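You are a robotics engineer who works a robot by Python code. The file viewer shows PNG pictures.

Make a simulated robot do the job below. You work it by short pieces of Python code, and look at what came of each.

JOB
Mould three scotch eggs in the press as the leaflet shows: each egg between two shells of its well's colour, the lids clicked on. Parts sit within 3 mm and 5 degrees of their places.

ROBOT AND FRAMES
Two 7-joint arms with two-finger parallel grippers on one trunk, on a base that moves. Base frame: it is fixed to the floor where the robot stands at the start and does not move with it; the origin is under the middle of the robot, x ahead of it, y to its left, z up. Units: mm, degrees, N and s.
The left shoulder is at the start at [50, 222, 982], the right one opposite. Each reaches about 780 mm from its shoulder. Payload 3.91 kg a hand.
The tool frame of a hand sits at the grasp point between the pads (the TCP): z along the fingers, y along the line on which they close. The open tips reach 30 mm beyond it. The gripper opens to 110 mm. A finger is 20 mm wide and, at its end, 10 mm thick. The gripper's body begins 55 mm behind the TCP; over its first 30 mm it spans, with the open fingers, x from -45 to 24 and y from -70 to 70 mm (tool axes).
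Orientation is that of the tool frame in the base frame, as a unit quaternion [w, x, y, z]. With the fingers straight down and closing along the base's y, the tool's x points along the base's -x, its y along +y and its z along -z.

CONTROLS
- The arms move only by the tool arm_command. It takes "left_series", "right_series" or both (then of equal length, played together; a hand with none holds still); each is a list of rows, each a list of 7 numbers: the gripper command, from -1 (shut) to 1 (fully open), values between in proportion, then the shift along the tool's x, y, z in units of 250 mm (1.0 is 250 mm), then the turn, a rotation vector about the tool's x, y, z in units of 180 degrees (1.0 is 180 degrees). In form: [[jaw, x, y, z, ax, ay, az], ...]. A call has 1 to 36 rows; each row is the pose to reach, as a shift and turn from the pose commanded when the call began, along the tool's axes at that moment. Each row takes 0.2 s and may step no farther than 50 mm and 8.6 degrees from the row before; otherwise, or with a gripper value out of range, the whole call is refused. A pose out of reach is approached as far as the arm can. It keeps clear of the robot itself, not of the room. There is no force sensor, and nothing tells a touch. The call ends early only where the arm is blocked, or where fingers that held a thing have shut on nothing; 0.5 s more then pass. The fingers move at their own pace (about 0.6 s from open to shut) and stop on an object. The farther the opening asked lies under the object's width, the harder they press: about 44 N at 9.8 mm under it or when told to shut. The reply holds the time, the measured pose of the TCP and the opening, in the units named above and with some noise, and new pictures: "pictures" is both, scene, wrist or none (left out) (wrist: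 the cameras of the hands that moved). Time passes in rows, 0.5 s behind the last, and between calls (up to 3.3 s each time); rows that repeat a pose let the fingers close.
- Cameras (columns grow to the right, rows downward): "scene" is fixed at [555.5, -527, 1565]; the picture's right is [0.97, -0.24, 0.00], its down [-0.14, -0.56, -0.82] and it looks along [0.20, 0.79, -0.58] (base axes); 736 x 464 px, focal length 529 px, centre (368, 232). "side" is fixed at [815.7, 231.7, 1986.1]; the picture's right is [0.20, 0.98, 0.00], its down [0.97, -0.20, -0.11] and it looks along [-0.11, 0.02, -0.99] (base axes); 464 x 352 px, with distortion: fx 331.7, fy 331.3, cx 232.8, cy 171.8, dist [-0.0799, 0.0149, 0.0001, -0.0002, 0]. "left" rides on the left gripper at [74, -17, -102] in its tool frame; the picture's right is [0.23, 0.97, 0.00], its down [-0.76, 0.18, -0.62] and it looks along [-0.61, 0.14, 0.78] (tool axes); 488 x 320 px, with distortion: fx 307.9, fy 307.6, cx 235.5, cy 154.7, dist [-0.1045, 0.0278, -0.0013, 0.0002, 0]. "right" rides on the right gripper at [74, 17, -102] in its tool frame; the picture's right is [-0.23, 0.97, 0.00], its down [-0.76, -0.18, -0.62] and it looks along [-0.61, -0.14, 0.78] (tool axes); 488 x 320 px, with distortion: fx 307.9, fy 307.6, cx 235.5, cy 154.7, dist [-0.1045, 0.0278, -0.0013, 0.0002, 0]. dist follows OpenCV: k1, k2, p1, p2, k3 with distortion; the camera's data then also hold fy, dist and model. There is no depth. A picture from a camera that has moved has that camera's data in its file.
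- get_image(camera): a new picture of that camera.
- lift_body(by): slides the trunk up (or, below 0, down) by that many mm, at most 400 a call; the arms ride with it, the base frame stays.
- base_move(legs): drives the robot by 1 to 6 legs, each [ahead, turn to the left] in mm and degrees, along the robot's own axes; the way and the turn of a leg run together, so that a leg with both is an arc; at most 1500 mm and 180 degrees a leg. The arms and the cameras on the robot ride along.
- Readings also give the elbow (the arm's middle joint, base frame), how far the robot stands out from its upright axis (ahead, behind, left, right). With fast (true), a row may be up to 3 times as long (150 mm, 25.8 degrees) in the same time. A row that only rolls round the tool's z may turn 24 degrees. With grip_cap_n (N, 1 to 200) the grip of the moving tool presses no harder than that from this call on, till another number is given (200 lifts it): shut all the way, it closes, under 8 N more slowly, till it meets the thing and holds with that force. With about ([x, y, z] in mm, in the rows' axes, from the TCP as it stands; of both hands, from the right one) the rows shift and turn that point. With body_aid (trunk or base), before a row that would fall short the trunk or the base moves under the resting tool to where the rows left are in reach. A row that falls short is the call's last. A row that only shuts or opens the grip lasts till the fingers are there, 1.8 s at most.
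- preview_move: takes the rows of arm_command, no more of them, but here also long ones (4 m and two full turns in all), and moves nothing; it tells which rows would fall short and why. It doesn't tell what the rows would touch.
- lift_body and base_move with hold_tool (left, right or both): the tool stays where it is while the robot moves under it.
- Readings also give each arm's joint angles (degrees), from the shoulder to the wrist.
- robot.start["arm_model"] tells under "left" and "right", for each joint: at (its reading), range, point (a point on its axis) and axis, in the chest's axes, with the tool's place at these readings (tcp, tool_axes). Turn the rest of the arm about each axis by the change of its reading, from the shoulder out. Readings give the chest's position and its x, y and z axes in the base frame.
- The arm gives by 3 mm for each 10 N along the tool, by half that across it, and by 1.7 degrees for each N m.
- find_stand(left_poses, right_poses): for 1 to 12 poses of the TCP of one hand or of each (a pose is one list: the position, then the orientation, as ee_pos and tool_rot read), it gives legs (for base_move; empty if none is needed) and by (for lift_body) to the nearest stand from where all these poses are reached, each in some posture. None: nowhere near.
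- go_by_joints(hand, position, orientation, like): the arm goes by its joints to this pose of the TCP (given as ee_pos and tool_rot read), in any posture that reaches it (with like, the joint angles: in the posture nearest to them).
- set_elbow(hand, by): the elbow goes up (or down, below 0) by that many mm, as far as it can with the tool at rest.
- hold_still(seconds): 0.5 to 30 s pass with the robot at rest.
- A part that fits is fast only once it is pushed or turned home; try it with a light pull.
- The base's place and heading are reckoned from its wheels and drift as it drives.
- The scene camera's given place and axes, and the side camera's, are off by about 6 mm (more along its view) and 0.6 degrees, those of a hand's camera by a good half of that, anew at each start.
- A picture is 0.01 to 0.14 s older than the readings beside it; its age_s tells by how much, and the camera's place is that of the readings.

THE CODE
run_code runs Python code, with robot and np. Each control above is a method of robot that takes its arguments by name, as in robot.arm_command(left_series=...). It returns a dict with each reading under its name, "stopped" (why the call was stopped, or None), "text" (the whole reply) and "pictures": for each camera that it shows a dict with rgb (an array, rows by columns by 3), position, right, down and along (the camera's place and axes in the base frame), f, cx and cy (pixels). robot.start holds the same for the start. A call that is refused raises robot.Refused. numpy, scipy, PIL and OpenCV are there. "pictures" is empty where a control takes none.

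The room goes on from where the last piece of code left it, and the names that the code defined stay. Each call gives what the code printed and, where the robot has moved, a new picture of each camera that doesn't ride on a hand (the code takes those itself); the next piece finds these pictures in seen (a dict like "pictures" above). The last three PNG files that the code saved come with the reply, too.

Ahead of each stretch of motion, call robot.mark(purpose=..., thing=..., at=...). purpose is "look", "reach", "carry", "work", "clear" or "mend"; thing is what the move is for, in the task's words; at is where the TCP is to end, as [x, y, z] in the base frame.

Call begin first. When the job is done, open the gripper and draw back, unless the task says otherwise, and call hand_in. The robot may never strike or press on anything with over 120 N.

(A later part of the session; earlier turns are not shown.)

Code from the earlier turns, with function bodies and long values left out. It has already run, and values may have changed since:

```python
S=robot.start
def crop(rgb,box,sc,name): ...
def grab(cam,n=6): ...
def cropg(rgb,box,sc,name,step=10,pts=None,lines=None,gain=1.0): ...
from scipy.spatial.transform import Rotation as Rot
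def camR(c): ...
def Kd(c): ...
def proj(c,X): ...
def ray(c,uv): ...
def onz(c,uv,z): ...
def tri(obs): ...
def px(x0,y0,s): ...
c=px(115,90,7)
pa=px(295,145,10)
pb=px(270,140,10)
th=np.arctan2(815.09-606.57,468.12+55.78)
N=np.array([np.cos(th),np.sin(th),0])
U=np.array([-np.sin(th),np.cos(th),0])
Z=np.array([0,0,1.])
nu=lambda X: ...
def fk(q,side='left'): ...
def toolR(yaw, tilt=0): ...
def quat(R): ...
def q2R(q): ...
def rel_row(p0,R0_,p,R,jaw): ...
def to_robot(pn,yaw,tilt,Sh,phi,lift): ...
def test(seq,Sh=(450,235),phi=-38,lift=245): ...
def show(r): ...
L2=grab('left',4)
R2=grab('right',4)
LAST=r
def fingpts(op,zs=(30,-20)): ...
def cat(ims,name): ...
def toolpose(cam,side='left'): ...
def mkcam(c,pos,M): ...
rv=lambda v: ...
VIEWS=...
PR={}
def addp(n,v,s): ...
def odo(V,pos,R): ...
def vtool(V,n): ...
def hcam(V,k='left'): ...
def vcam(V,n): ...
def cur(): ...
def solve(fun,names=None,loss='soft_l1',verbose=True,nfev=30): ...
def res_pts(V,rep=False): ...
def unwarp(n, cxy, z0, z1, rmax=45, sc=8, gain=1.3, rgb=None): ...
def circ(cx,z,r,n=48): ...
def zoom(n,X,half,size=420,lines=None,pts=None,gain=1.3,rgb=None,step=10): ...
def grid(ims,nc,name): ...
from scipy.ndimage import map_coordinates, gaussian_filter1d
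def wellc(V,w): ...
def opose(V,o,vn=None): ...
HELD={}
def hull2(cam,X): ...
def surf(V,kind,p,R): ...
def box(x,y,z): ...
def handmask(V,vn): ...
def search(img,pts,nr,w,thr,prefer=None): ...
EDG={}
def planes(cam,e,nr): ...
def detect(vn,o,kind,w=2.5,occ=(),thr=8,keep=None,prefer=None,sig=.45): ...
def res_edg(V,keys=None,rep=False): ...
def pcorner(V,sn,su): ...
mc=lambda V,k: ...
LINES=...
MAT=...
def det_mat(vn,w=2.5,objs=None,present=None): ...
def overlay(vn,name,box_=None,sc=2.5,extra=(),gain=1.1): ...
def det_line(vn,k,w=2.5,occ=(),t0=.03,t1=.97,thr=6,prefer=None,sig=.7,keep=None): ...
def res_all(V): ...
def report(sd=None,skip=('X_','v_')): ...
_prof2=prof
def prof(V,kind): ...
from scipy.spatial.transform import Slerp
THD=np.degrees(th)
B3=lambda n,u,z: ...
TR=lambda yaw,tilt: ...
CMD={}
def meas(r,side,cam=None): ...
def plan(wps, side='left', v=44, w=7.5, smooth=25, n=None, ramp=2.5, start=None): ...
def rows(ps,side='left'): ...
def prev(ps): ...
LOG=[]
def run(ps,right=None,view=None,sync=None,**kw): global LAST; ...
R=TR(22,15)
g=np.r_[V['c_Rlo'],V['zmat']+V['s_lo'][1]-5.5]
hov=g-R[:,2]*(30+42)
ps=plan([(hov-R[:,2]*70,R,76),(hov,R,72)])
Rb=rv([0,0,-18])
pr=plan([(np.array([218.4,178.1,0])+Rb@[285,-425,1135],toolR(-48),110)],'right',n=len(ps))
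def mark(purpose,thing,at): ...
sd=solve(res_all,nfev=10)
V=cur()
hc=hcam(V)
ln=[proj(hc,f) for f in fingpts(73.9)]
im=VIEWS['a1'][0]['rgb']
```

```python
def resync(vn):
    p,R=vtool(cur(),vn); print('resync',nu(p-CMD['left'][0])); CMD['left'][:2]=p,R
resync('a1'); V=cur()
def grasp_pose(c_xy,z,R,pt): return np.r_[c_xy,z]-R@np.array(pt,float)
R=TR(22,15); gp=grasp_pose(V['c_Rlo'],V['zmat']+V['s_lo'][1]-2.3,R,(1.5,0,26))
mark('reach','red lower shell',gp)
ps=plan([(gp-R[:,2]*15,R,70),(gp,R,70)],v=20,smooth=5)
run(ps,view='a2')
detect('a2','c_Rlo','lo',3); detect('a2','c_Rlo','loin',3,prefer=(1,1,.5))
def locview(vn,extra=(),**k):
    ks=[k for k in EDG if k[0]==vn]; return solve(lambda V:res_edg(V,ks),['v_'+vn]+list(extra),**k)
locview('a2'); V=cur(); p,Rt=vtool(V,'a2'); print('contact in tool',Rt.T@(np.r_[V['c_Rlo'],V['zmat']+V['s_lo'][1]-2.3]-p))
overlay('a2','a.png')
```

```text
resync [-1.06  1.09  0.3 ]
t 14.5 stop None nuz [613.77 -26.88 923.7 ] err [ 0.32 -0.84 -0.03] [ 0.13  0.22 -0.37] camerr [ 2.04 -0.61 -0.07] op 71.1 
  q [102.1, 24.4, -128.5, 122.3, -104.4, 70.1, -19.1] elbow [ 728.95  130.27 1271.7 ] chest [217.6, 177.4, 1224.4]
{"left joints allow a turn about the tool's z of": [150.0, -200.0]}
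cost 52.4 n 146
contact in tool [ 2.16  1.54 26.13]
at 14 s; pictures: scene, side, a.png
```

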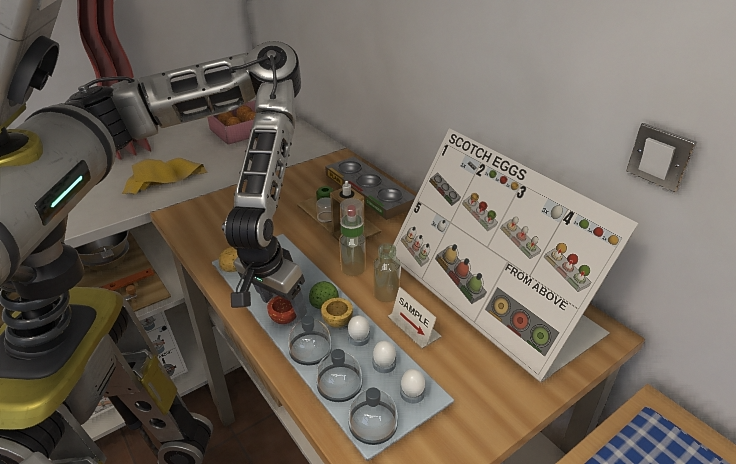

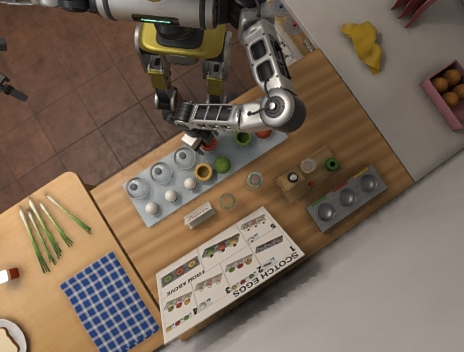

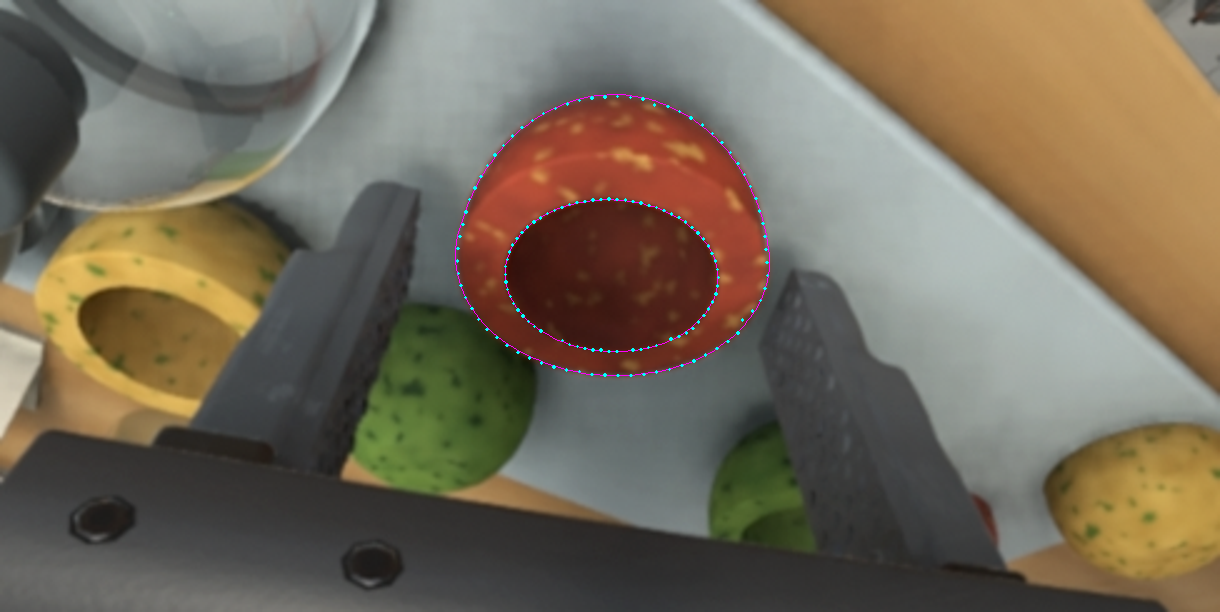

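```python
p,R,o=CMD['left']; p2=p+R@np.array([.4,1.3,0])
run([(p2,R,64),(p2,R,0)],view='a3')
def hold(name,vn,base_world):
    p,Rt=vtool(cur(),vn); HELD[name]=Rt.T.copy(); addp(name,np.r_[base_world-p,0,0],[3,3,3,5,5])
def fit_held(name,vn,kinds,w=4):
    for ww in (w,2):
        for k in kinds: detect(vn,name,k,ww,prefer=(1,1,.5) if k=='loin' else None)
        ks=[(vn,name,k) for k in kinds]; sd=solve(lambda V:res_edg(V,ks),[name],verbose=False)
    V=cur(); p,R=opose(V,name,vn); res_edg(V,ks,True); print(name,V[name],'+-',sd[name],'base',nu(p),'axis tilt n,u (deg)',np.degrees(nu(R[:,2])[:2]))
    return p,R
V=cur(); hold('h_Rlo','a3',np.r_[V['c_Rlo'],V['zmat']]); fit_held('h_Rlo','a3',['lo','loin'])
overlay('a3','a.png')
# clearance model (table axes)
def cloud(op,load=None):
    def B(x,y,z):
        g=np.stack(np.meshgrid(*[np.linspace(a_,b_,max(2,int(abs(b_-a_)/10)+1)) for a_,b_ in(x,y,z)]),-1).reshape(-1,3); return g
    C=[B((-45,24),(-70,70),(-55,-85)),B((-48,45),(-55,55),(-85,-235)),B((58,104),(-38,4),(-88,-140))]
    for s in(-1,1): C+=[B((-10,10),(s*op/2,s*(op/2+10)),(30,12)),B((-13,13),(s*op/2,s*(op/2+20)),(12,-55))]
    return np.concatenate(C)
BOXES={'stand':((843,900),(76,162),972),'pump':((855,883),(114,142),1008),'bottle':((784,838),(0,54),1035),'bottle2':((795,850),(-90,-30),980),'sample':((780,835),(-238,-135),925),
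 'clearcap':((845,905),(178,240),925),'gcap':((880,935),(258,312),897),'wall':((1105,1300),(-600,900),2000)}
for i in range(8): BOXES['leaf%d'%i]=((888+i*19,1080),(-412,17),863+(i+1)*33)
def clear(ps,load=None,extra={},start=None):
    # load: points in the tool frame
    best={}; st=start or CMD['left']; ps=[tuple(st)]+list(ps)
    for i in range(1,len(ps)):
      for f in(.5,1):
        p=ps[i-1][0]*(1-f)+ps[i][0]*f; R=ps[i][1]; C=cloud(max(ps[i][2],58 if load is not None else 0))
        if load is not None: C=np.r_[C,load]
        X=nu(C@R.T+p)
        for k,(a_,b_,zt) in {**BOXES,**extra}.items():
            d=np.sqrt(np.maximum(0,np.maximum(a_[0]-X[:,0],X[:,0]-a_[1]))**2+np.maximum(0,np.maximum(b_[0]-X[:,1],X[:,1]-b_[1]))**2+np.maximum(0,X[:,2]-zt)**2).min()
            if k not in best or d<best[k][0]: best[k]=(round(d),i)
    return {k:v for k,v in best.items() if v[0]<60}
def loadpts(name,kind): V=cur(); return (surf(V,kind,V[name][:3],np.eye(3))[::13])@HELD[name].T
V=cur()
print('bottle2',nu(tri([(vcam(V,'sd'),np.array(c(786,778))),(vcam(V,'sc'),np.array((200+749/4-.5,140+433/4-.5)))])[0]),'clearcap',nu(tri([(vcam(V,'sd'),np.array(pb(400,240))),(vcam(V,'sc'),np.array(pa(305,570)))])[0]))
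print('table far edge',nu(onz(vcam(V,'sc'),pa(516,30),861)),nu(onz(vcam(V,'sc'),(368+885/3.2,280+192/3.2),861)))
def place_pose(name,base,R): return base-R@HELD[name]@cur()[name][:3]
ZSEAT=866.0
R=TR(22,15); pp=place_pose('h_Rlo',np.r_[wellc(V,'R')[:2],ZSEAT],R); print(nu(pp))
p0_=CMD['left'][0]
ps=plan([(p0_+Z*75,R,0),(B3(760,235,1035),R,0),(pp+Z*105-N*50,R,0),(pp+Z*62-N*12,R,0)],v=42)
print(len(ps),prev(ps),clear(ps,loadpts('h_Rlo','lo')))
print(np.array([nu(x[0]) for x in ps]))
```

```text
t 15.9 stop None nuz [614.06 -25.6  924.7 ] err [ 1.46 -0.62  1.07] [0.15 0.32 0.16] camerr [ 1.99 -0.27  0.77] op 56.9 
  q [102.1, 24.5, -128.5, 122.5, -104.4, 70.1, -18.7] elbow [ 728.95  130.27 1271.7 ] chest [217.6, 177.5, 1224.4]
{"left joints allow a turn about the tool's z of": [150.0, -200.0]}
('a3', 'h_Rlo', 'lo') 55 mean -0.02 rms 0.37
('a3', 'h_Rlo', 'loin') 68 mean 0.02 rms 0.19
h_Rlo [  2.91   3.23 -57.94   0.18  -0.3 ] +- [0.12 0.13 0.11 0.15 0.17] base [618.23 -23.49 866.61] axis tilt n,u (deg) [-0.35 -0.05]
bottle2 [819.7  -77.24 973.62] clearcap [864.84 216.56 909.63]
table far edge [1116.71  498.5   861.  ] [1117.29 -456.48  861.  ]
[1025.    262.75  923.92]
18 None {'stand': (54, 12), 'pump': (56, 12), 'clearcap': (48, 14), 'wall': (39, 18)}
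[[ 612.62  -24.95  932.07]
 [ 612.85  -24.54  956.89]
 [ 617.15  -16.95  989.07]
 [ 632.73   10.53 1003.05]
 [ 653.01   46.29 1008.6 ]
 [ 673.55   82.51 1013.67]
 [ 694.09  118.74 1018.74]
 [ 714.63  154.98 1023.8 ]
 [ 735.27  191.06 1028.84]
 [ 758.82  222.88 1033.02]
 [ 793.45  238.46 1033.91]
 [ 834.51  244.61 1032.89]
 [ 876.1   249.98 1031.72]
 [ 917.67  255.34 1030.48]
 [ 957.98  260.21 1026.49]
 [ 990.13  262.46 1009.34]
 [1007.43  262.72  992.01]
 [1013.    262.75  985.92]]
at 16 s; pictures: scene, side, a.png
```

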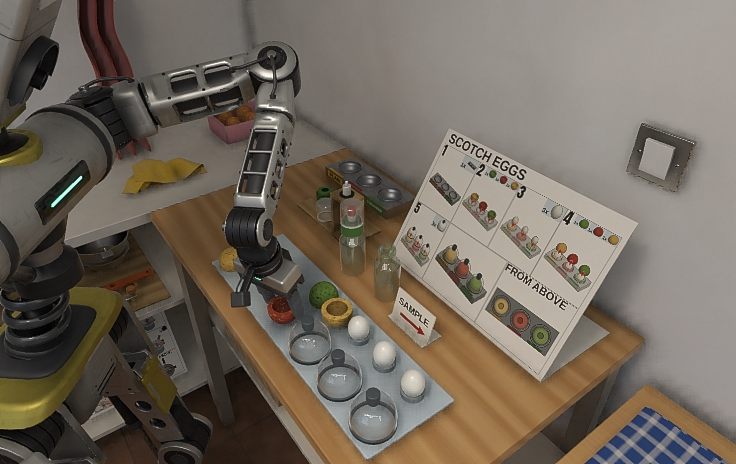

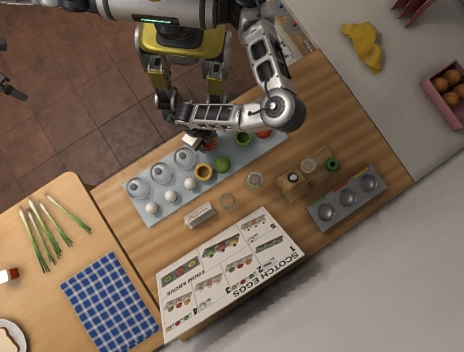

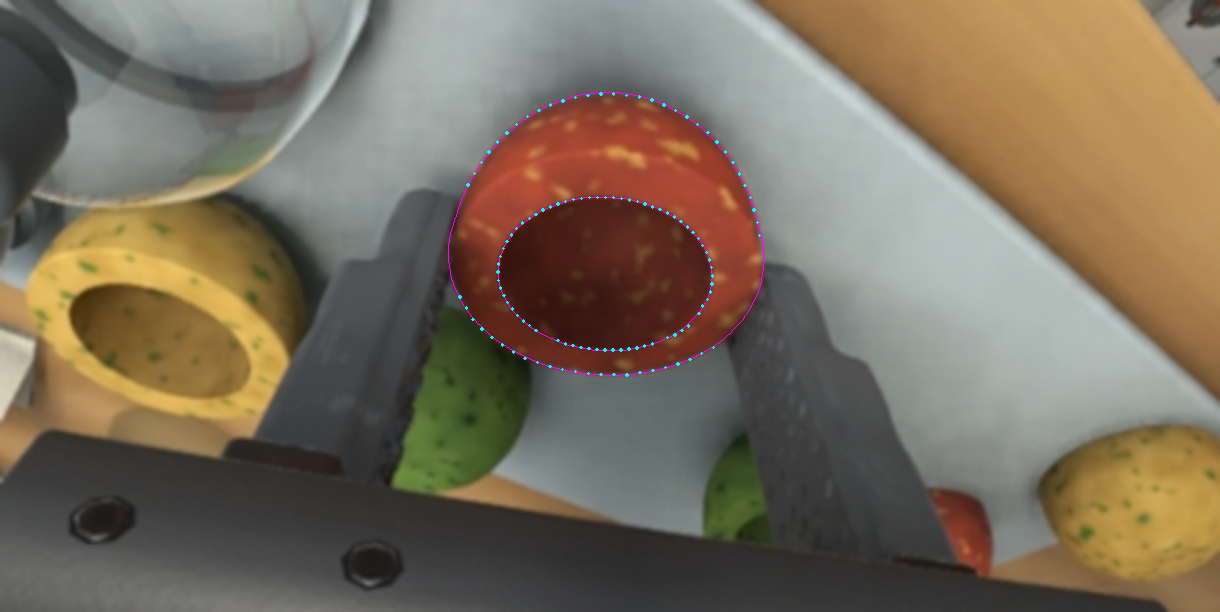

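```python
BOXES['bottle2']=((793,848),(-105,-50),980); BOXES['clearcap']=((838,892),(189,244),915)
ps=plan([(p0_+Z*75,R,0),(B3(760,235,1030),R,0),(pp+Z*95-N*75,R,0),(pp+Z*62-N*30,R,0)],v=42)
print(clear(ps,loadpts('h_Rlo','lo')))
mark('carry','red lower shell',pp)
run(ps,view='a4')
def rehold(old,new):
    HELD[new]=HELD[old]; addp(new,PR[old][0],[3,3,3,5,5])
rehold('h_Rlo','h_Rlo2'); fit_held('h_Rlo2','a4',['lo','loin'])
overlay('a4','a.png',extra=[('well'+w,k) for w in 'YRG' for k in('wellin',)]+[('line',k) for k in('pn','pf','pl','pr')])
crop(VIEWS['a4'][0]['rgb'],(0,0,488,245),2.8,'b.png')
```

```text
{'stand': (52, 12), 'pump': (55, 18), 'clearcap': (49, 14), 'gcap': (53, 17), 'wall': (57, 18)}
t 19.9 stop None nuz [995.23 262.79 984.  ] err [ 0.23  0.04 -1.92] [0.   0.38 0.15] camerr [ 0.94 -1.29 -4.27] op 56.9 
  q [104.3, 73.4, -122.7, 68.5, -92.2, 66.1, -121.2] elbow [ 706.23  373.62 1243.4 ] chest [216.8, 177.6, 1227.7]
{"left joints allow a turn about the tool's z of": [50.0, -290.0]}
('a4', 'h_Rlo2', 'lo') 54 mean 0.02 rms 0.51
('a4', 'h_Rlo2', 'loin') 69 mean 0.02 rms 0.20
h_Rlo2 [  2.75   3.29 -57.97   0.25  -0.04] +- [0.12 0.13 0.12 0.15 0.17] base [999.27 264.15 924.85] axis tilt n,u (deg) [-0.04 -0.2 ]
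at 20 s; pictures: scene, side, a.png, b.png
```

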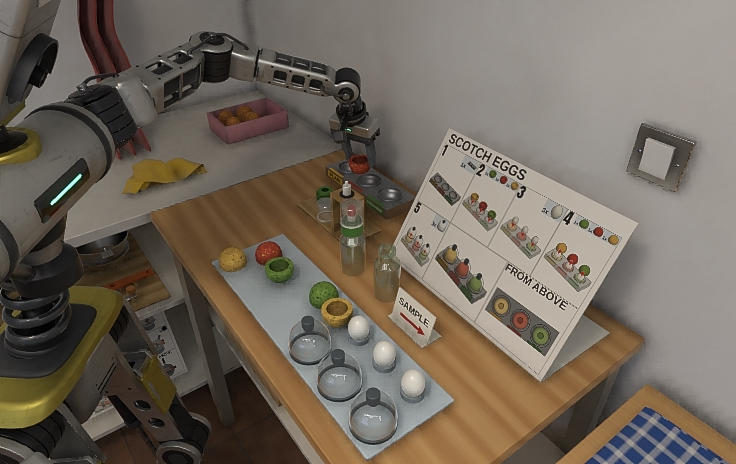

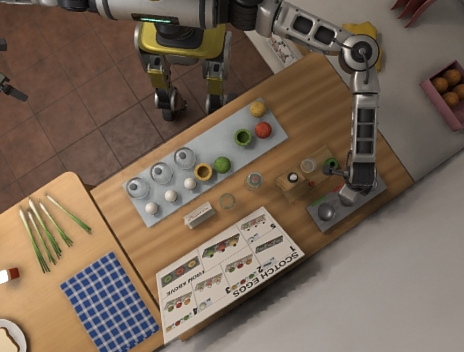

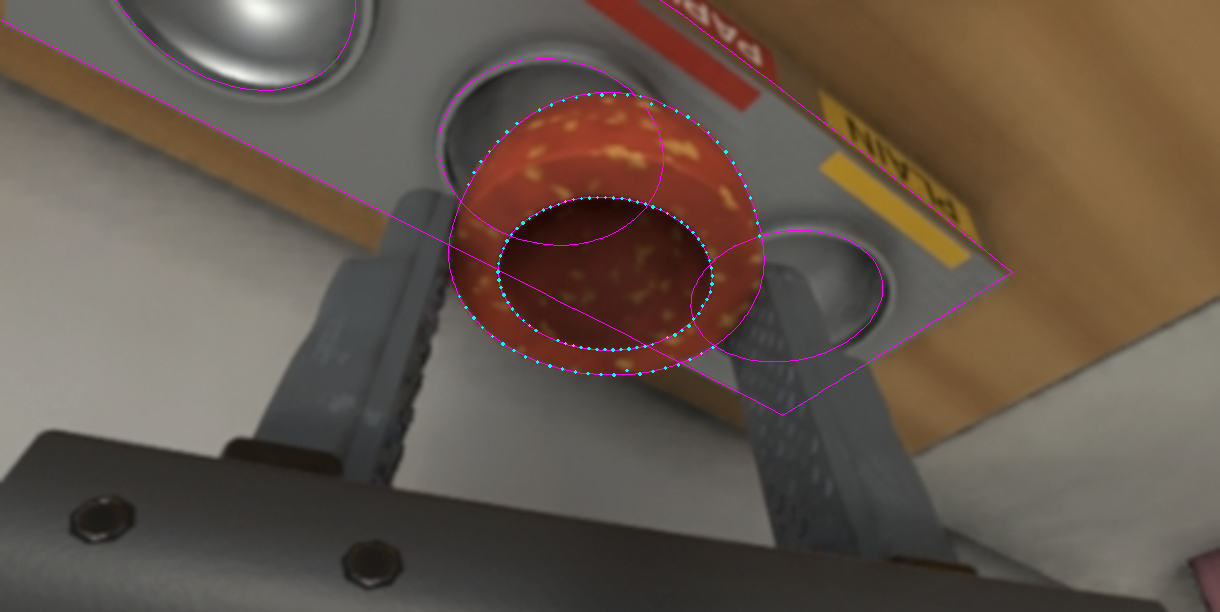

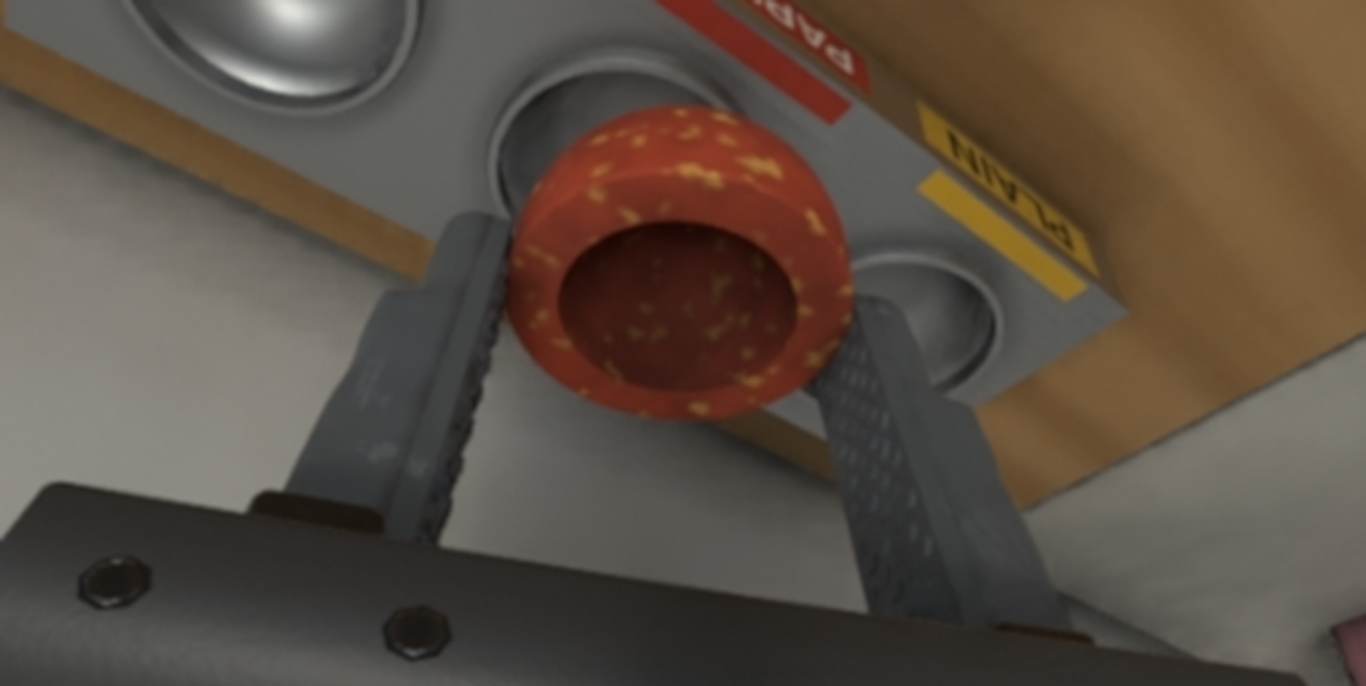

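```python
_search=search
def search(img,pts,nr,w,thr,prefer=None):
    if not(isinstance(prefer,str)): return _search(img,pts,nr,w,thr,prefer)
    s=np.arange(-w-5,w+5.01,.25); Q=pts[:,None]+s[None,:,None]*nr[:,None]; tg=np.c_[-nr[:,1],nr[:,0]]; gi=img.astype(float).mean(2)
    I=sum(map_coordinates(gi,[(Q+d*tg[:,None])[...,1],(Q+d*tg[:,None])[...,0]],order=1,mode='nearest') for d in(-1,0,1))/3
    g=-gaussian_filter1d(I-I.mean(1,keepdims=True),5,axis=1,order=2)*16*(1 if prefer=='ridge' else -1)
    gw=g.copy(); gw[:,np.abs(s)>w]=0; j=gw.argmax(1).clip(1,len(s)-2); i=np.arange(len(j))
    a,b_,c_=g[i,j-1],g[i,j],g[i,j+1]; d=s[j]+.25*np.clip(.5*(a-c_)/(a-2*b_+c_-1e-9),-1,1)
    return pts+d[:,None]*nr,(b_>thr)&(np.abs(d)<w-.1)
addp('s_str',[39,46,27],[2,2,3])
def pxy(V,w,dn,du,dz=0):
    a=np.radians(V['press'][3]); return wellc(V,w)+dn*np.array([np.cos(a),np.sin(a),0])+du*np.array([-np.sin(a),np.cos(a),0])+dz*Z
for w in 'YRG':
    LINES['si'+w]=lambda V,w=w:(pxy(V,w,-V['s_str'][0],-V['s_str'][2]),pxy(V,w,-V['s_str'][0],V['s_str'][2]))
V=cur(); cam=vcam(V,'a4')
for uv in ((852,104),(835,125),(938,169),(917,188),(1087,287),(1068,302)): print(nu(onz(cam,px(0,0,2.8)(*uv),V['press'][2])-wellc(V,'R')))
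COL={'Y':(1,.6,-1),'R':(1,-1,-1),'G':(-.7,.3,-1)}
def det_press(vn,occ,w=3,wells='YRG'):
    for k in('pf','pl'): det_line(vn,k,w,occ)
    det_line(vn,'pn',w,occ,prefer=(-.3,-.6,-1),t0=.01,t1=.99,keep=lambda t:np.min(np.abs((t[:,None]-.5)*272-np.array([-88,0,88])),1)>33)
    for x in 'YRG': det_line(vn,'si'+x,w,occ,prefer=COL[x],t0=.1,t1=.9,sig=.5)
    for x in wells: detect(vn,'well'+x,'wellin',w,occ,thr=1.,prefer='ridge',sig=.6)
for n in PR:
    if n.startswith('v_'): PR[n][2][:]=[.7,.7,.7,.11,.11,.11]
for w in 'RG': detect('l2','well'+w,'wellin',1.5,thr=1,prefer='ridge')
for it in range(2):
    det_press('a4',[('h_Rlo2','lo')],4 if it==0 else 2.5); sd=solve(res_all,nfev=8)
report(sd); V=cur(); print(V['v_a4']); res_edg(V,[k for k in EDG if k[0]=='a4'],True)
overlay('a4','a.png',(0,0,430,150),3.2)
```

```text
[-47.01  31.56   0.  ]
[-40.8   32.27   0.  ]
[-47.02  59.68   0.  ]
[-40.21  59.88   0.  ]
[-46.62 120.13   0.  ]
[-40.06 120.89   0.  ]
cost 839.5 n 3114
cost 743.8 n 3121
sc [  0.17 -12.85  -8.91   0.36  -0.31  -0.52] +- [1.74 1.08 1.31 0.06 0.1  0.09]
sd [ 0.95  1.86  4.28 -0.2  -0.68 -0.02] +- [3.32 3.03 1.26 0.15 0.17 0.12]
left [-2.44 -0.27  2.23 -0.17 -0.11 -0.12] +- [0.3  0.28 0.42 0.07 0.09 0.08]
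right [-1.55  1.02  1.95  0.07  0.04 -0.1 ] +- [0.42 0.42 0.47 0.13 0.12 0.12]
odo [ 3.25 -0.25  0.03] +- [0.72 0.98 0.1 ]
c_Rlo [618.33 -23.49] +- [0.44 0.48]
c_Glo [667.77  83.23] +- [0.45 0.53]
c_Ylo [694.08 -89.88] +- [0.5  0.47]
c_e1 [ 702.09 -146.7 ] +- [0.55 0.49]
c_e2 [ 702.18 -221.83] +- [0.63 0.55]
c_e3 [ 702.12 -297.01] +- [0.71 0.57]
c_k1 [ 618.47 -116.89] +- [0.52 0.47]
c_k2 [ 618.52 -209.81] +- [0.58 0.51]
c_k3 [ 618.47 -302.73] +- [0.67 0.54]
c_Yup [609.53 185.73] +- [0.5  0.63]
c_Rup [680.93 159.36] +- [0.49 0.59]
c_Gup [706.23 -23.3 ] +- [0.48 0.49]
zmat [865.37] +- [0.65]
s_lo [29.19 34.82 19.63  2.3  38.43] +- [0.05 0.25 0.03 0.08 0.19]
s_up [28.82 37.73  2.41  5.8 ] +- [0.08 0.27 0.38 0.54]
s_egg [18.74 24.72 25.78 -0.01] +- [0.09 0.31 0.52 0.02]
s_knob [10.59 72.64 17.12] +- [0.05 0.33 0.27]
s_lid [37.] +- [2.]
press [857.64 628.01 886.55  21.67] +- [0.71 0.79 0.86 0.13]
s_press [ 88.67 136.22  47.27  49.2   31.5    3.39] +- [0.28 0.52 0.41 0.35 2.   0.47]
s_win [31.65] +- [0.11]
h_Rlo [  2.81   3.14 -57.94   0.07  -0.12] +- [0.29 0.33 0.47 0.16 0.19]
h_Rlo2 [  2.65   3.2  -57.97   0.15   0.14] +- [0.29 0.33 0.47 0.17 0.18]
s_str [40.32 46.   27.01] +- [0.3 2.  3. ]
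wells [array([1029.14,  355.  ,  886.55]), array([1029.09,  266.33,  886.55]), array([1029.03,  177.66,  886.55])]
[-0.04 -0.59 -0.24  0.02  0.07 -0.  ]
('a4', 'h_Rlo2', 'lo') 54 mean 0.01 rms 0.47
('a4', 'h_Rlo2', 'loin') 69 mean 0.02 rms 0.19
('a4', 'line', 'pf') 14 mean -0.04 rms 0.09
('a4', 'line', 'pl') 6 mean 0.04 rms 0.07
('a4', 'line', 'pn') 5 mean 0.12 rms 0.14
('a4', 'line', 'siY') 8 mean 0.06 rms 0.07
('a4', 'line', 'siR') 6 mean -0.08 rms 0.08
('a4', 'wellY', 'wellin') 24 mean -0.08 rms 0.32
('a4', 'wellR', 'wellin') 31 mean 0.04 rms 0.44
('a4', 'wellG', 'wellin') 16 mean -0.03 rms 0.20
at 20 s; pictures: a.png
```

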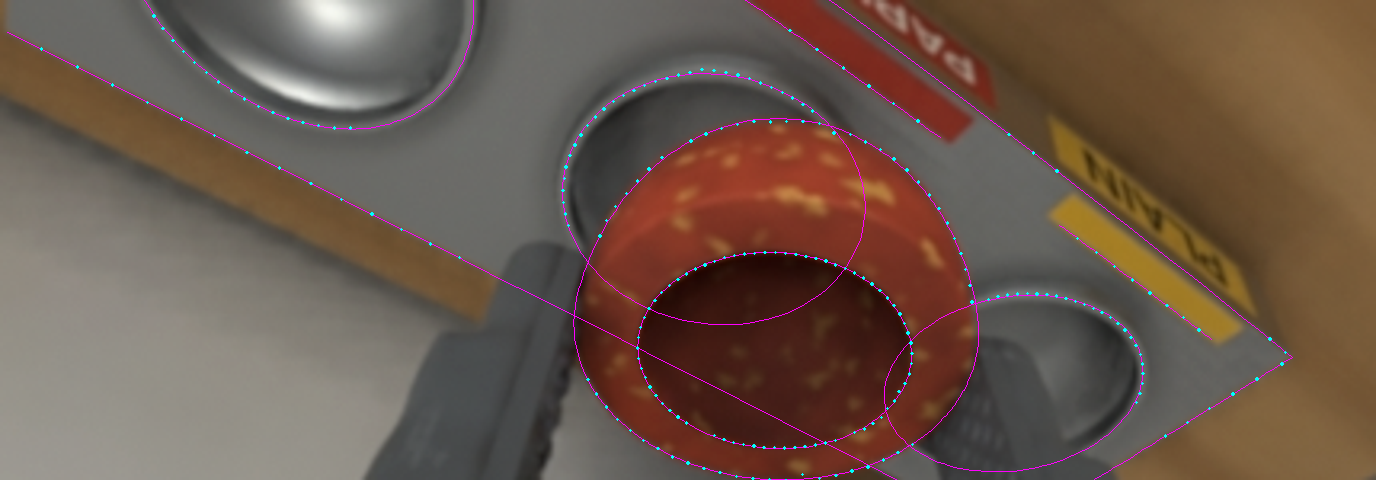

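```python
_res_all=res_all
def res_all(V): return np.r_[_res_all(V),(V['s_press'][2]-V['s_press'][3])/.3]
PR['s_press'][2][5]=2
solve(res_all,nfev=8); V=cur(); print(V['s_press'],[nu(wellc(V,w)) for w in 'YRG'],V['zmat'])
resync('a4')
R=TR(22,15); pp=place_pose('h_Rlo2',np.r_[wellc(V,'R')[:2],872],R)
ps=plan([(pp+Z*32,R,0),(pp,R,0)],v=18,smooth=6)
run(ps,view='a5')
def at_press(vn,held,kinds,occ=(),wells='YRG',w=4):
    if held: fit_held(held,vn,kinds)
    oc=list(occ)+([(held,kinds[0])] if held else [])
    for ww in(w,2): det_press(vn,oc,ww,wells); ks=[k for k in EDG if k[0]==vn and k[1]!=held]; sd=solve(lambda V:res_edg(V,ks),['v_'+vn],verbose=False)
    V=cur(); e=res_edg(V,ks); p,Rt=vtool(V,vn); print('view',V['v_'+vn],sd['v_'+vn],'n',len(e),'rms %.2f'%np.sqrt((e**2).mean()),'tool-cmd',nu(p-CMD['left'][0]))
    if held:
        p,Rr=opose(V,held,vn); w_=min('YRG',key=lambda x:np.linalg.norm((wellc(V,x)-p)[:2])); print('held rel. well',w_,nu(p-wellc(V,w_)),'z',round(p[2],2),'tilt',np.degrees(nu(Rr[:,2])[:2]))
rehold('h_Rlo2','h_Rlo3'); at_press('a5','h_Rlo3',['lo','loin'])
overlay('a5','a.png',(0,0,488,200),2.8)
```

```text
cost 746.5 n 3122
[ 88.43 136.79  48.18  48.49  31.5    4.5 ] [array([1028.71,  354.53,  886.1 ]), array([1028.68,  266.09,  886.1 ]), array([1028.64,  177.66,  886.1 ])] [865.3]
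resync [ 0.32 -1.19 -3.26]
t 21.8 stop None nuz [1025.64  265.65  933.4 ] err [0.89 1.36 3.42] [-0.14 -0.17  0.09] camerr [ 1.86 -0.03  2.67] op 56.9 
  q [91.2, 64.6, -120.9, 51.7, -82.5, 57.1, -129.3] elbow [ 724.94  333.02 1220.2 ] chest [216.7, 177.6, 1227.7]
{"left joints allow a turn about the tool's z of": [40.0, -300.0]}
('a5', 'h_Rlo3', 'lo') 54 mean -0.04 rms 0.48
('a5', 'h_Rlo3', 'loin') 67 mean 0.07 rms 0.16
h_Rlo3 [  2.4    2.83 -57.69  -0.04   0.25] +- [0.12 0.13 0.12 0.15 0.17] base [1029.79  266.32  875.35] axis tilt n,u (deg) [-0.14  0.31]
view [ 0.49  0.07 -0.98 -0.22 -0.03 -0.12] [0.08 0.09 0.1  0.06 0.07 0.04] n 122 rms 1.04 tool-cmd [1.85 0.54 2.07]
held rel. well R [  1.55  -0.12 -11.73] z 874.36 tilt [-0.09  0.53]
at 22 s; pictures: scene, side, a.png
```

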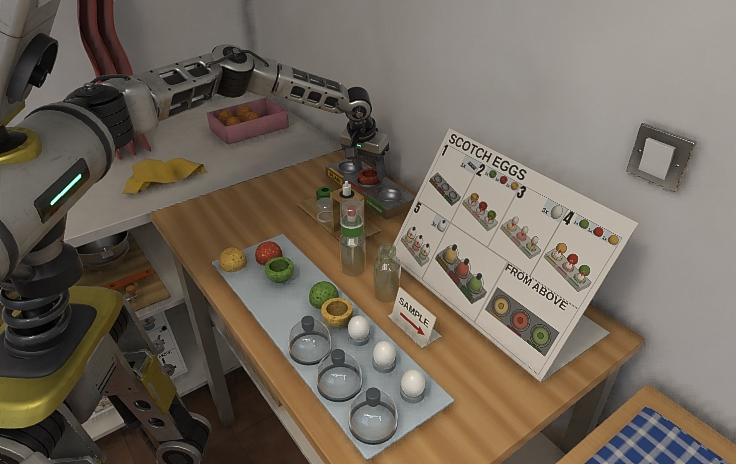

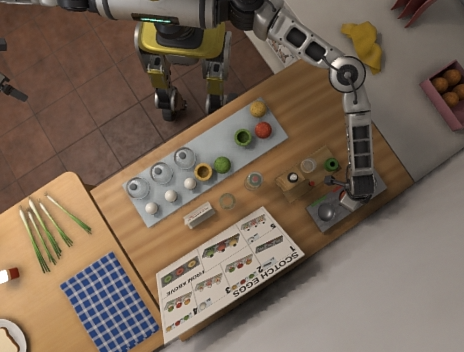

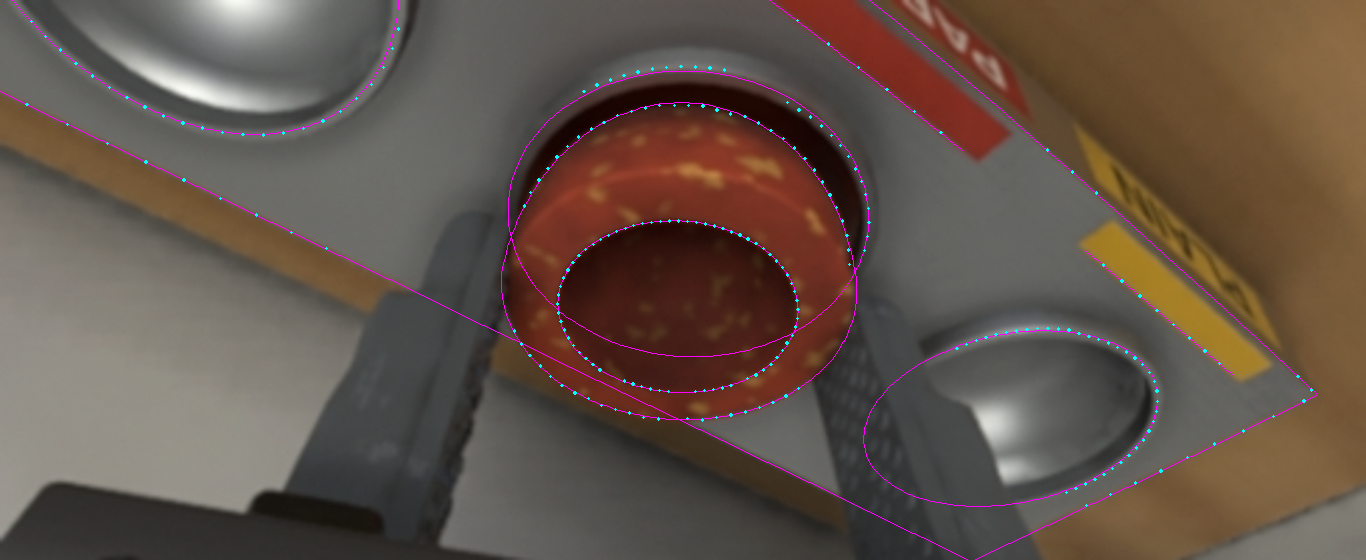

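```python
def nudge(dn,du,dz,o=None,n=3,R=None,**kw):
    p,R_,o_=CMD['left']; return run(plan([(p+B3(dn,du,dz),R_ if R is None else R,o_ if o is None else o)],n=n),**kw)
nudge(-1.3,0.1,-8.3,view='a6')
rehold('h_Rlo3','h_Rlo4'); at_press('a6','h_Rlo4',['lo','loin'],wells='YG')
overlay('a6','a.png',(0,0,488,200),2.8)
```

```text
t 22.7 stop None nuz [1025.77  265.7   925.5 ] err [2.32 1.31 3.82] [-0.1  -0.27  0.08] camerr [2.55 0.17 4.02] op 56.9 
  q [90.1, 64.4, -120.8, 51.5, -82.3, 56.1, -129.1] elbow [ 726.51  331.   1219.3 ] chest [216.3, 177.2, 1227.8]
{"left joints allow a turn about the tool's z of": [40.0, -300.0]}
('a6', 'h_Rlo4', 'lo') 50 mean -0.09 rms 0.61
('a6', 'h_Rlo4', 'loin') 68 mean 0.08 rms 0.20
h_Rlo4 [  1.94   2.34 -57.32  -0.28   0.65] +- [0.12 0.14 0.12 0.15 0.17] base [1029.05  266.26  868.3 ] axis tilt n,u (deg) [0.21 0.35]
view [-0.17 -0.76 -0.3  -0.05  0.03  0.01] [0.09 0.09 0.11 0.06 0.06 0.05] n 94 rms 0.61 tool-cmd [1.99 0.1  3.62]
held rel. well R [ -0.11  -0.51 -18.11] z 867.99 tilt [0.26 0.39]
at 23 s; pictures: scene, side, a.png
```

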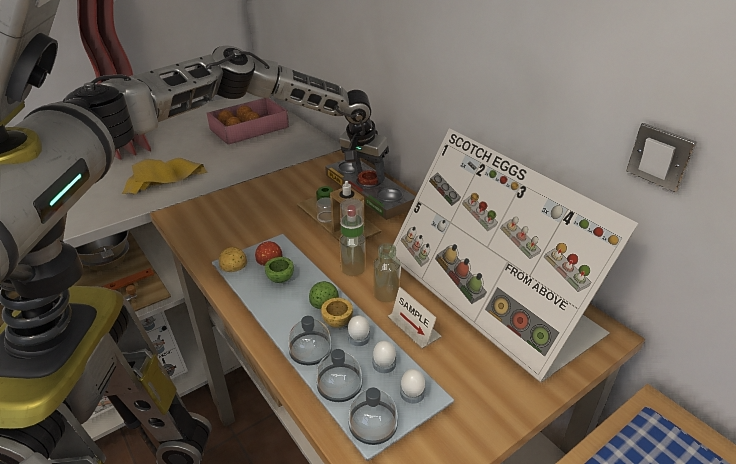

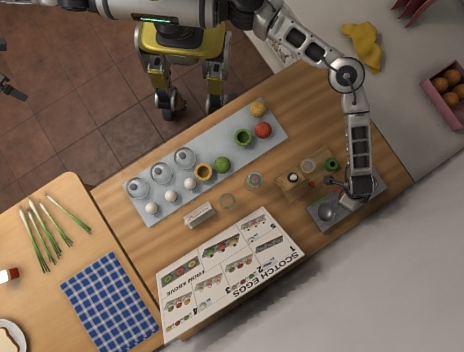

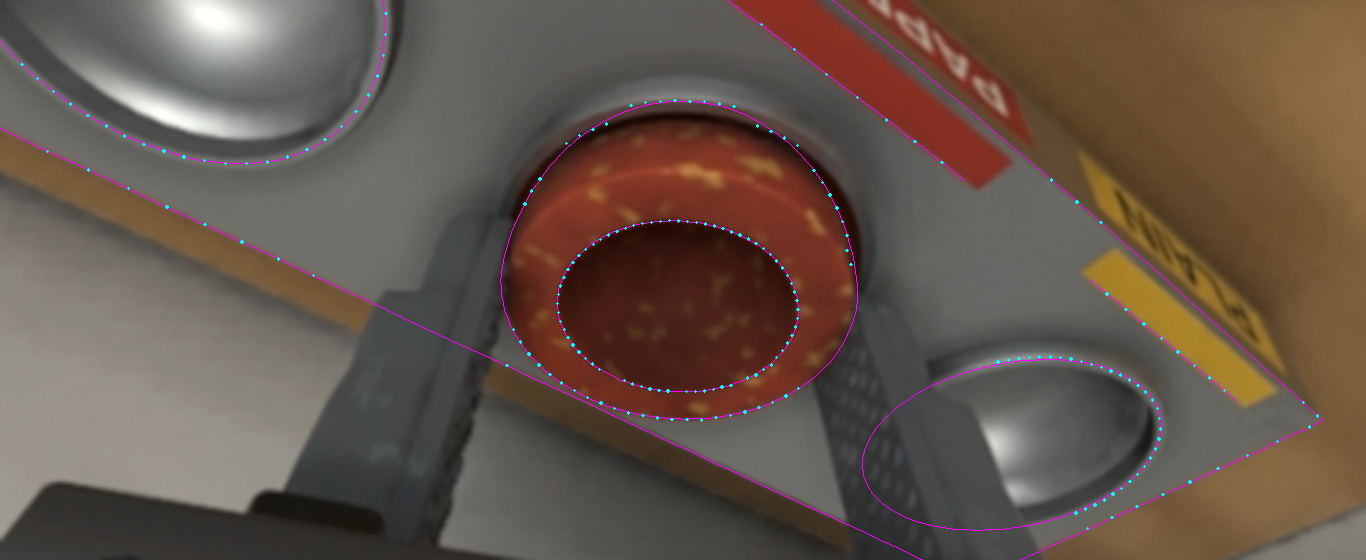

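```python
p,R,o=CMD['left']; p2=p+B3(0,.3,-1.8)
run([(p2,R,0)],view='a7')
rehold('h_Rlo3','h_Rlo5'); at_press('a7','h_Rlo5',['lo','loin'],wells='YG')
mark('clear','red lower shell',p2+Z*60)
run([(p2,R,69)],view='a8')
def fit_placed(name,vn,kinds,w_,z0,occ=(),w=4):
    if name not in PR: addp(name,np.r_[wellc(cur(),w_)[:2],z0,0,0],[3,3,4,5,5])
    for ww in(w,2):
        for k in kinds:
            V=cur(); cam=vcam(V,vn); p,Rr=opose(V,name); up=proj(cam,p+Z*35)-proj(cam,p); up/=np.linalg.norm(up)
            detect(vn,name,k,ww,occ,prefer=(1,1,.5) if k=='loin' else None,keep=None if k in('loin','up','knob') else (lambda pts,nr:nr@up>-.25))
        ks=[k for k in EDG if k[1]==name]; sd=solve(lambda V:res_edg(V,ks),[name],verbose=False)
    V=cur(); res_edg(V,[k for k in ks if k[0]==vn],True); p,Rr=opose(V,name); print(name,'rel. well',nu(p-wellc(V,w_)),'z',round(p[2],2),'tilt',np.degrees(nu(Rr[:,2])[:2]),'+-',sd[name])
addp('p_Rlo',np.r_[wellc(cur(),'R')[:2],866,0,0],[3,3,4,5,5])
at_press('a8',None,None,occ=[('p_Rlo','lo')],wells='YG'); fit_placed('p_Rlo','a8',['lo','loin'],'R',866)
overlay('a8','a.png',(0,0,488,200),2.8)
```

```text
t 23.3 stop None nuz [1025.74  265.61  925.5 ] err [2.28 0.92 5.62] [ 0.35 -0.23  0.28] camerr [2.83 0.36 5.57] op 56.9 
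  q [90.0, 64.3, -120.8, 51.3, -82.4, 56.1, -129.1] elbow [ 727.58  329.93 1218.9 ] chest [217.1, 176.7, 1228.6]
{"left joints allow a turn about the tool's z of": [40.0, -300.0]}
('a7', 'h_Rlo5', 'lo') 50 mean -0.05 rms 0.61
('a7', 'h_Rlo5', 'loin') 67 mean 0.07 rms 0.18
h_Rlo5 [  2.     2.42 -57.39  -0.24   0.61] +- [0.12 0.14 0.12 0.15 0.17] base [1029.33  266.81  868.12] axis tilt n,u (deg) [0.09 0.04]
view [-0.13 -1.13 -0.37 -0.1  -0.01 -0.01] [0.09 0.09 0.11 0.06 0.06 0.05] n 94 rms 0.64 tool-cmd [ 2.02 -0.36  5.22]
held rel. well R [  0.09  -0.39 -18.35] z 867.74 tilt [0.12 0.14]
t 24.0 stop None nuz [1025.52  262.36  926.9 ] err [ 2.07 -2.33  7.02] [ 0.31 -0.35  0.  ] camerr [ 4.11 -2.15  5.82] op 68.5 
  q [90.1, 64.1, -120.9, 51.5, -82.6, 56.0, -128.8] elbow [ 730.35  331.19 1218.4 ] chest [217.4, 176.6, 1228.5]
{"left joints allow a turn about the tool's z of": [40.0, -300.0]}
view [-0.31 -0.81 -1.08 -0.11 -0.03  0.04] [0.09 0.09 0.1  0.06 0.06 0.05] n 91 rms 0.57 tool-cmd [ 2.5  -2.88  5.34]
('a8', 'p_Rlo', 'lo') 35 mean 0.12 rms 0.56
('a8', 'p_Rlo', 'loin') 69 mean -0.05 rms 0.19
p_Rlo rel. well [  1.37   0.19 -21.64] z 864.46 tilt [-1.09 -0.32] +- [0.18 0.22 0.18 0.17 0.19]
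at 24 s; pictures: scene, side, a.png
```

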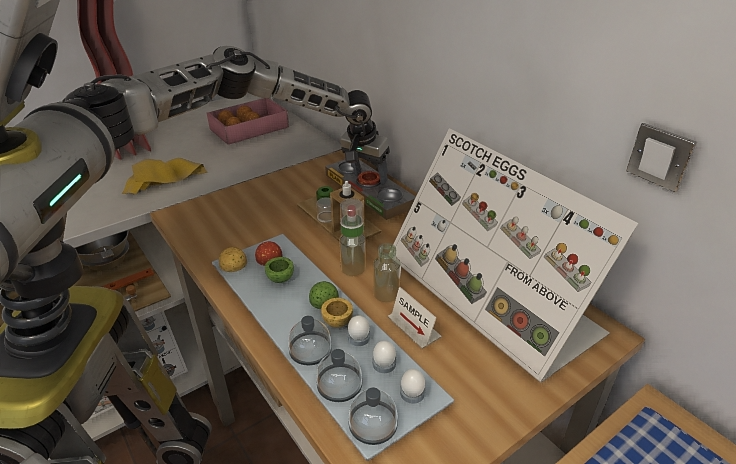

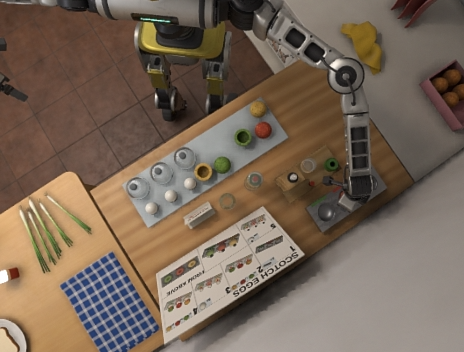

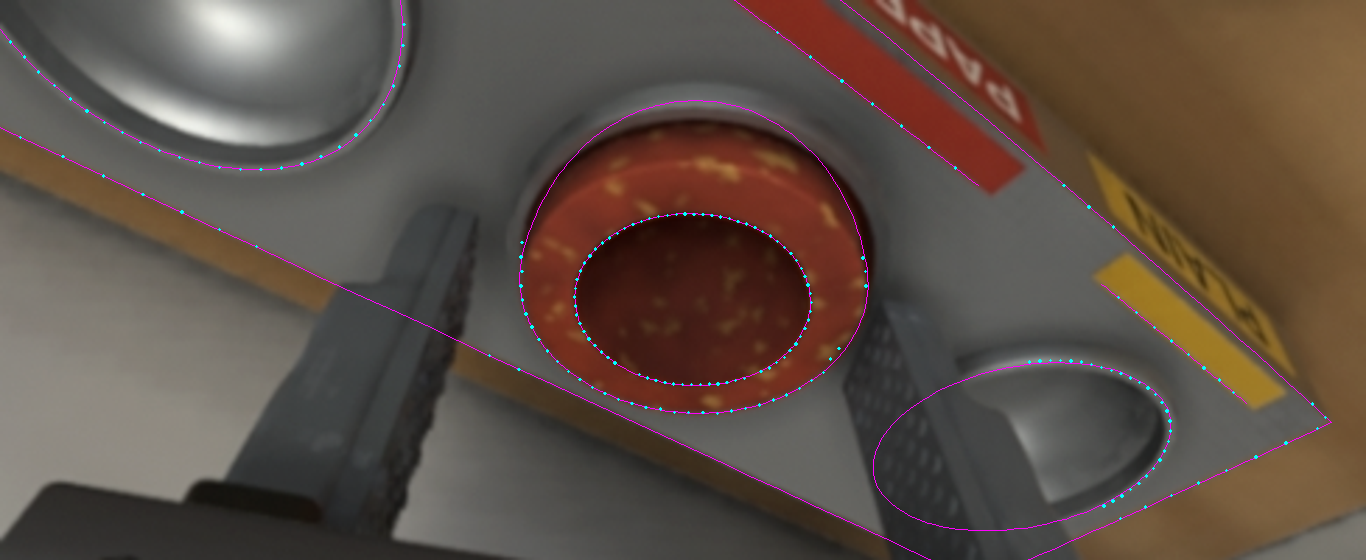

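```python
CMD['left'][0]=CMD['left'][0]+B3(.74,.1,2.96); CMD['left'][1]=rv([-.05,-.2,0])@CMD['left'][1]
for k in [k for k in EDG if k[1] in('h_Rlo3','h_Rlo4','h_Rlo5') or k[0]=='a7' or k==('a5','wellR','wellin')]: EDG.pop(k)
for k in('h_Rlo3','h_Rlo4','h_Rlo5','v_a7'): PR.pop(k)
VIEWS.pop('a7')
PRESENT=[o for o in MAT if o!='c_Rlo']
def matboxes(skip=()):
    V=cur(); out={}
    for o in PRESENT:
        if o in skip: continue
        n_,u_,_=nu(np.r_[V[o],0]); r_,h={'lo':(27,35),'up':(25,38),'egg':(18,51),'knob':(30,73)}[MAT[o]]; out[o]=((n_-r_,n_+r_),(u_-r_,u_+r_),V['zmat'][0]+h)
    return out
V=cur(); p,R0_,o=CMD['left']
R=TR(40,15); gp=grasp_pose(V['c_Glo'],V['zmat']+V['s_lo'][1]-2.3,R,(2.5,0,28)); hov=gp-R[:,2]*30
ps=plan([(p+Z*25,R0_,69),(p+Z*75-N*40,R0_,69),(B3(790,245,1010),TR(32,15),69),(hov-R[:,2]*45,R,69),(hov,R,69)],v=42,smooth=18,ramp=3)
print(len(ps),prev(ps),clear(ps,None,matboxes()))
mark('reach','green lower shell',gp)
run(ps,view='b1')
def at_mat(vn,w=4,free=()):
    for ww in(w,2):
        det_mat(vn,ww,present=PRESENT); ks=[k for k in EDG if k[0]==vn]; sd=solve(lambda V:res_edg(V,ks),['v_'+vn],verbose=False)
    V=cur(); e=res_edg(V,ks); p,Rt=vtool(V,vn); print('view',V['v_'+vn],'n',len(e),'rms %.2f'%np.sqrt((e**2).mean()),'tool-cmd',nu(p-CMD['left'][0]),np.degrees(Rot.from_matrix(Rt@CMD['left'][1].T).as_rotvec()))
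    return p-CMD['left'][0]
err=at_mat('b1'); overlay('b1','a.png')
```

```text
17 None {'stand': (34, 1), 'pump': (51, 1), 'bottle': (50, 13), 'clearcap': (58, 7), 'wall': (28, 1), 'c_Glo': (23, 17), 'c_Rup': (31, 17), 'c_Gup': (43, 17), 'c_Yup': (48, 17)}
t 27.6 stop None nuz [658.7   75.46 953.  ] err [ 0.56  0.33 -1.5 ] [ 0.18 -0.   -0.28] camerr [ 1.22  0.74 -2.25] op 68.9 
  q [100.2, 54.2, -123.6, 134.5, -109.0, 82.3, -18.0] elbow [ 739.31  281.78 1246.3 ] chest [217.7, 177.5, 1226.8]
{"left joints allow a turn about the tool's z of": [160.0, -190.0]}
view [-0.84  0.25 -0.02  0.07  0.01  0.02] n 238 rms 0.80 tool-cmd [ 0.2   1.08 -1.89] [ 0.21 -0.06 -0.24]
at 28 s; pictures: scene, side, a.png
```

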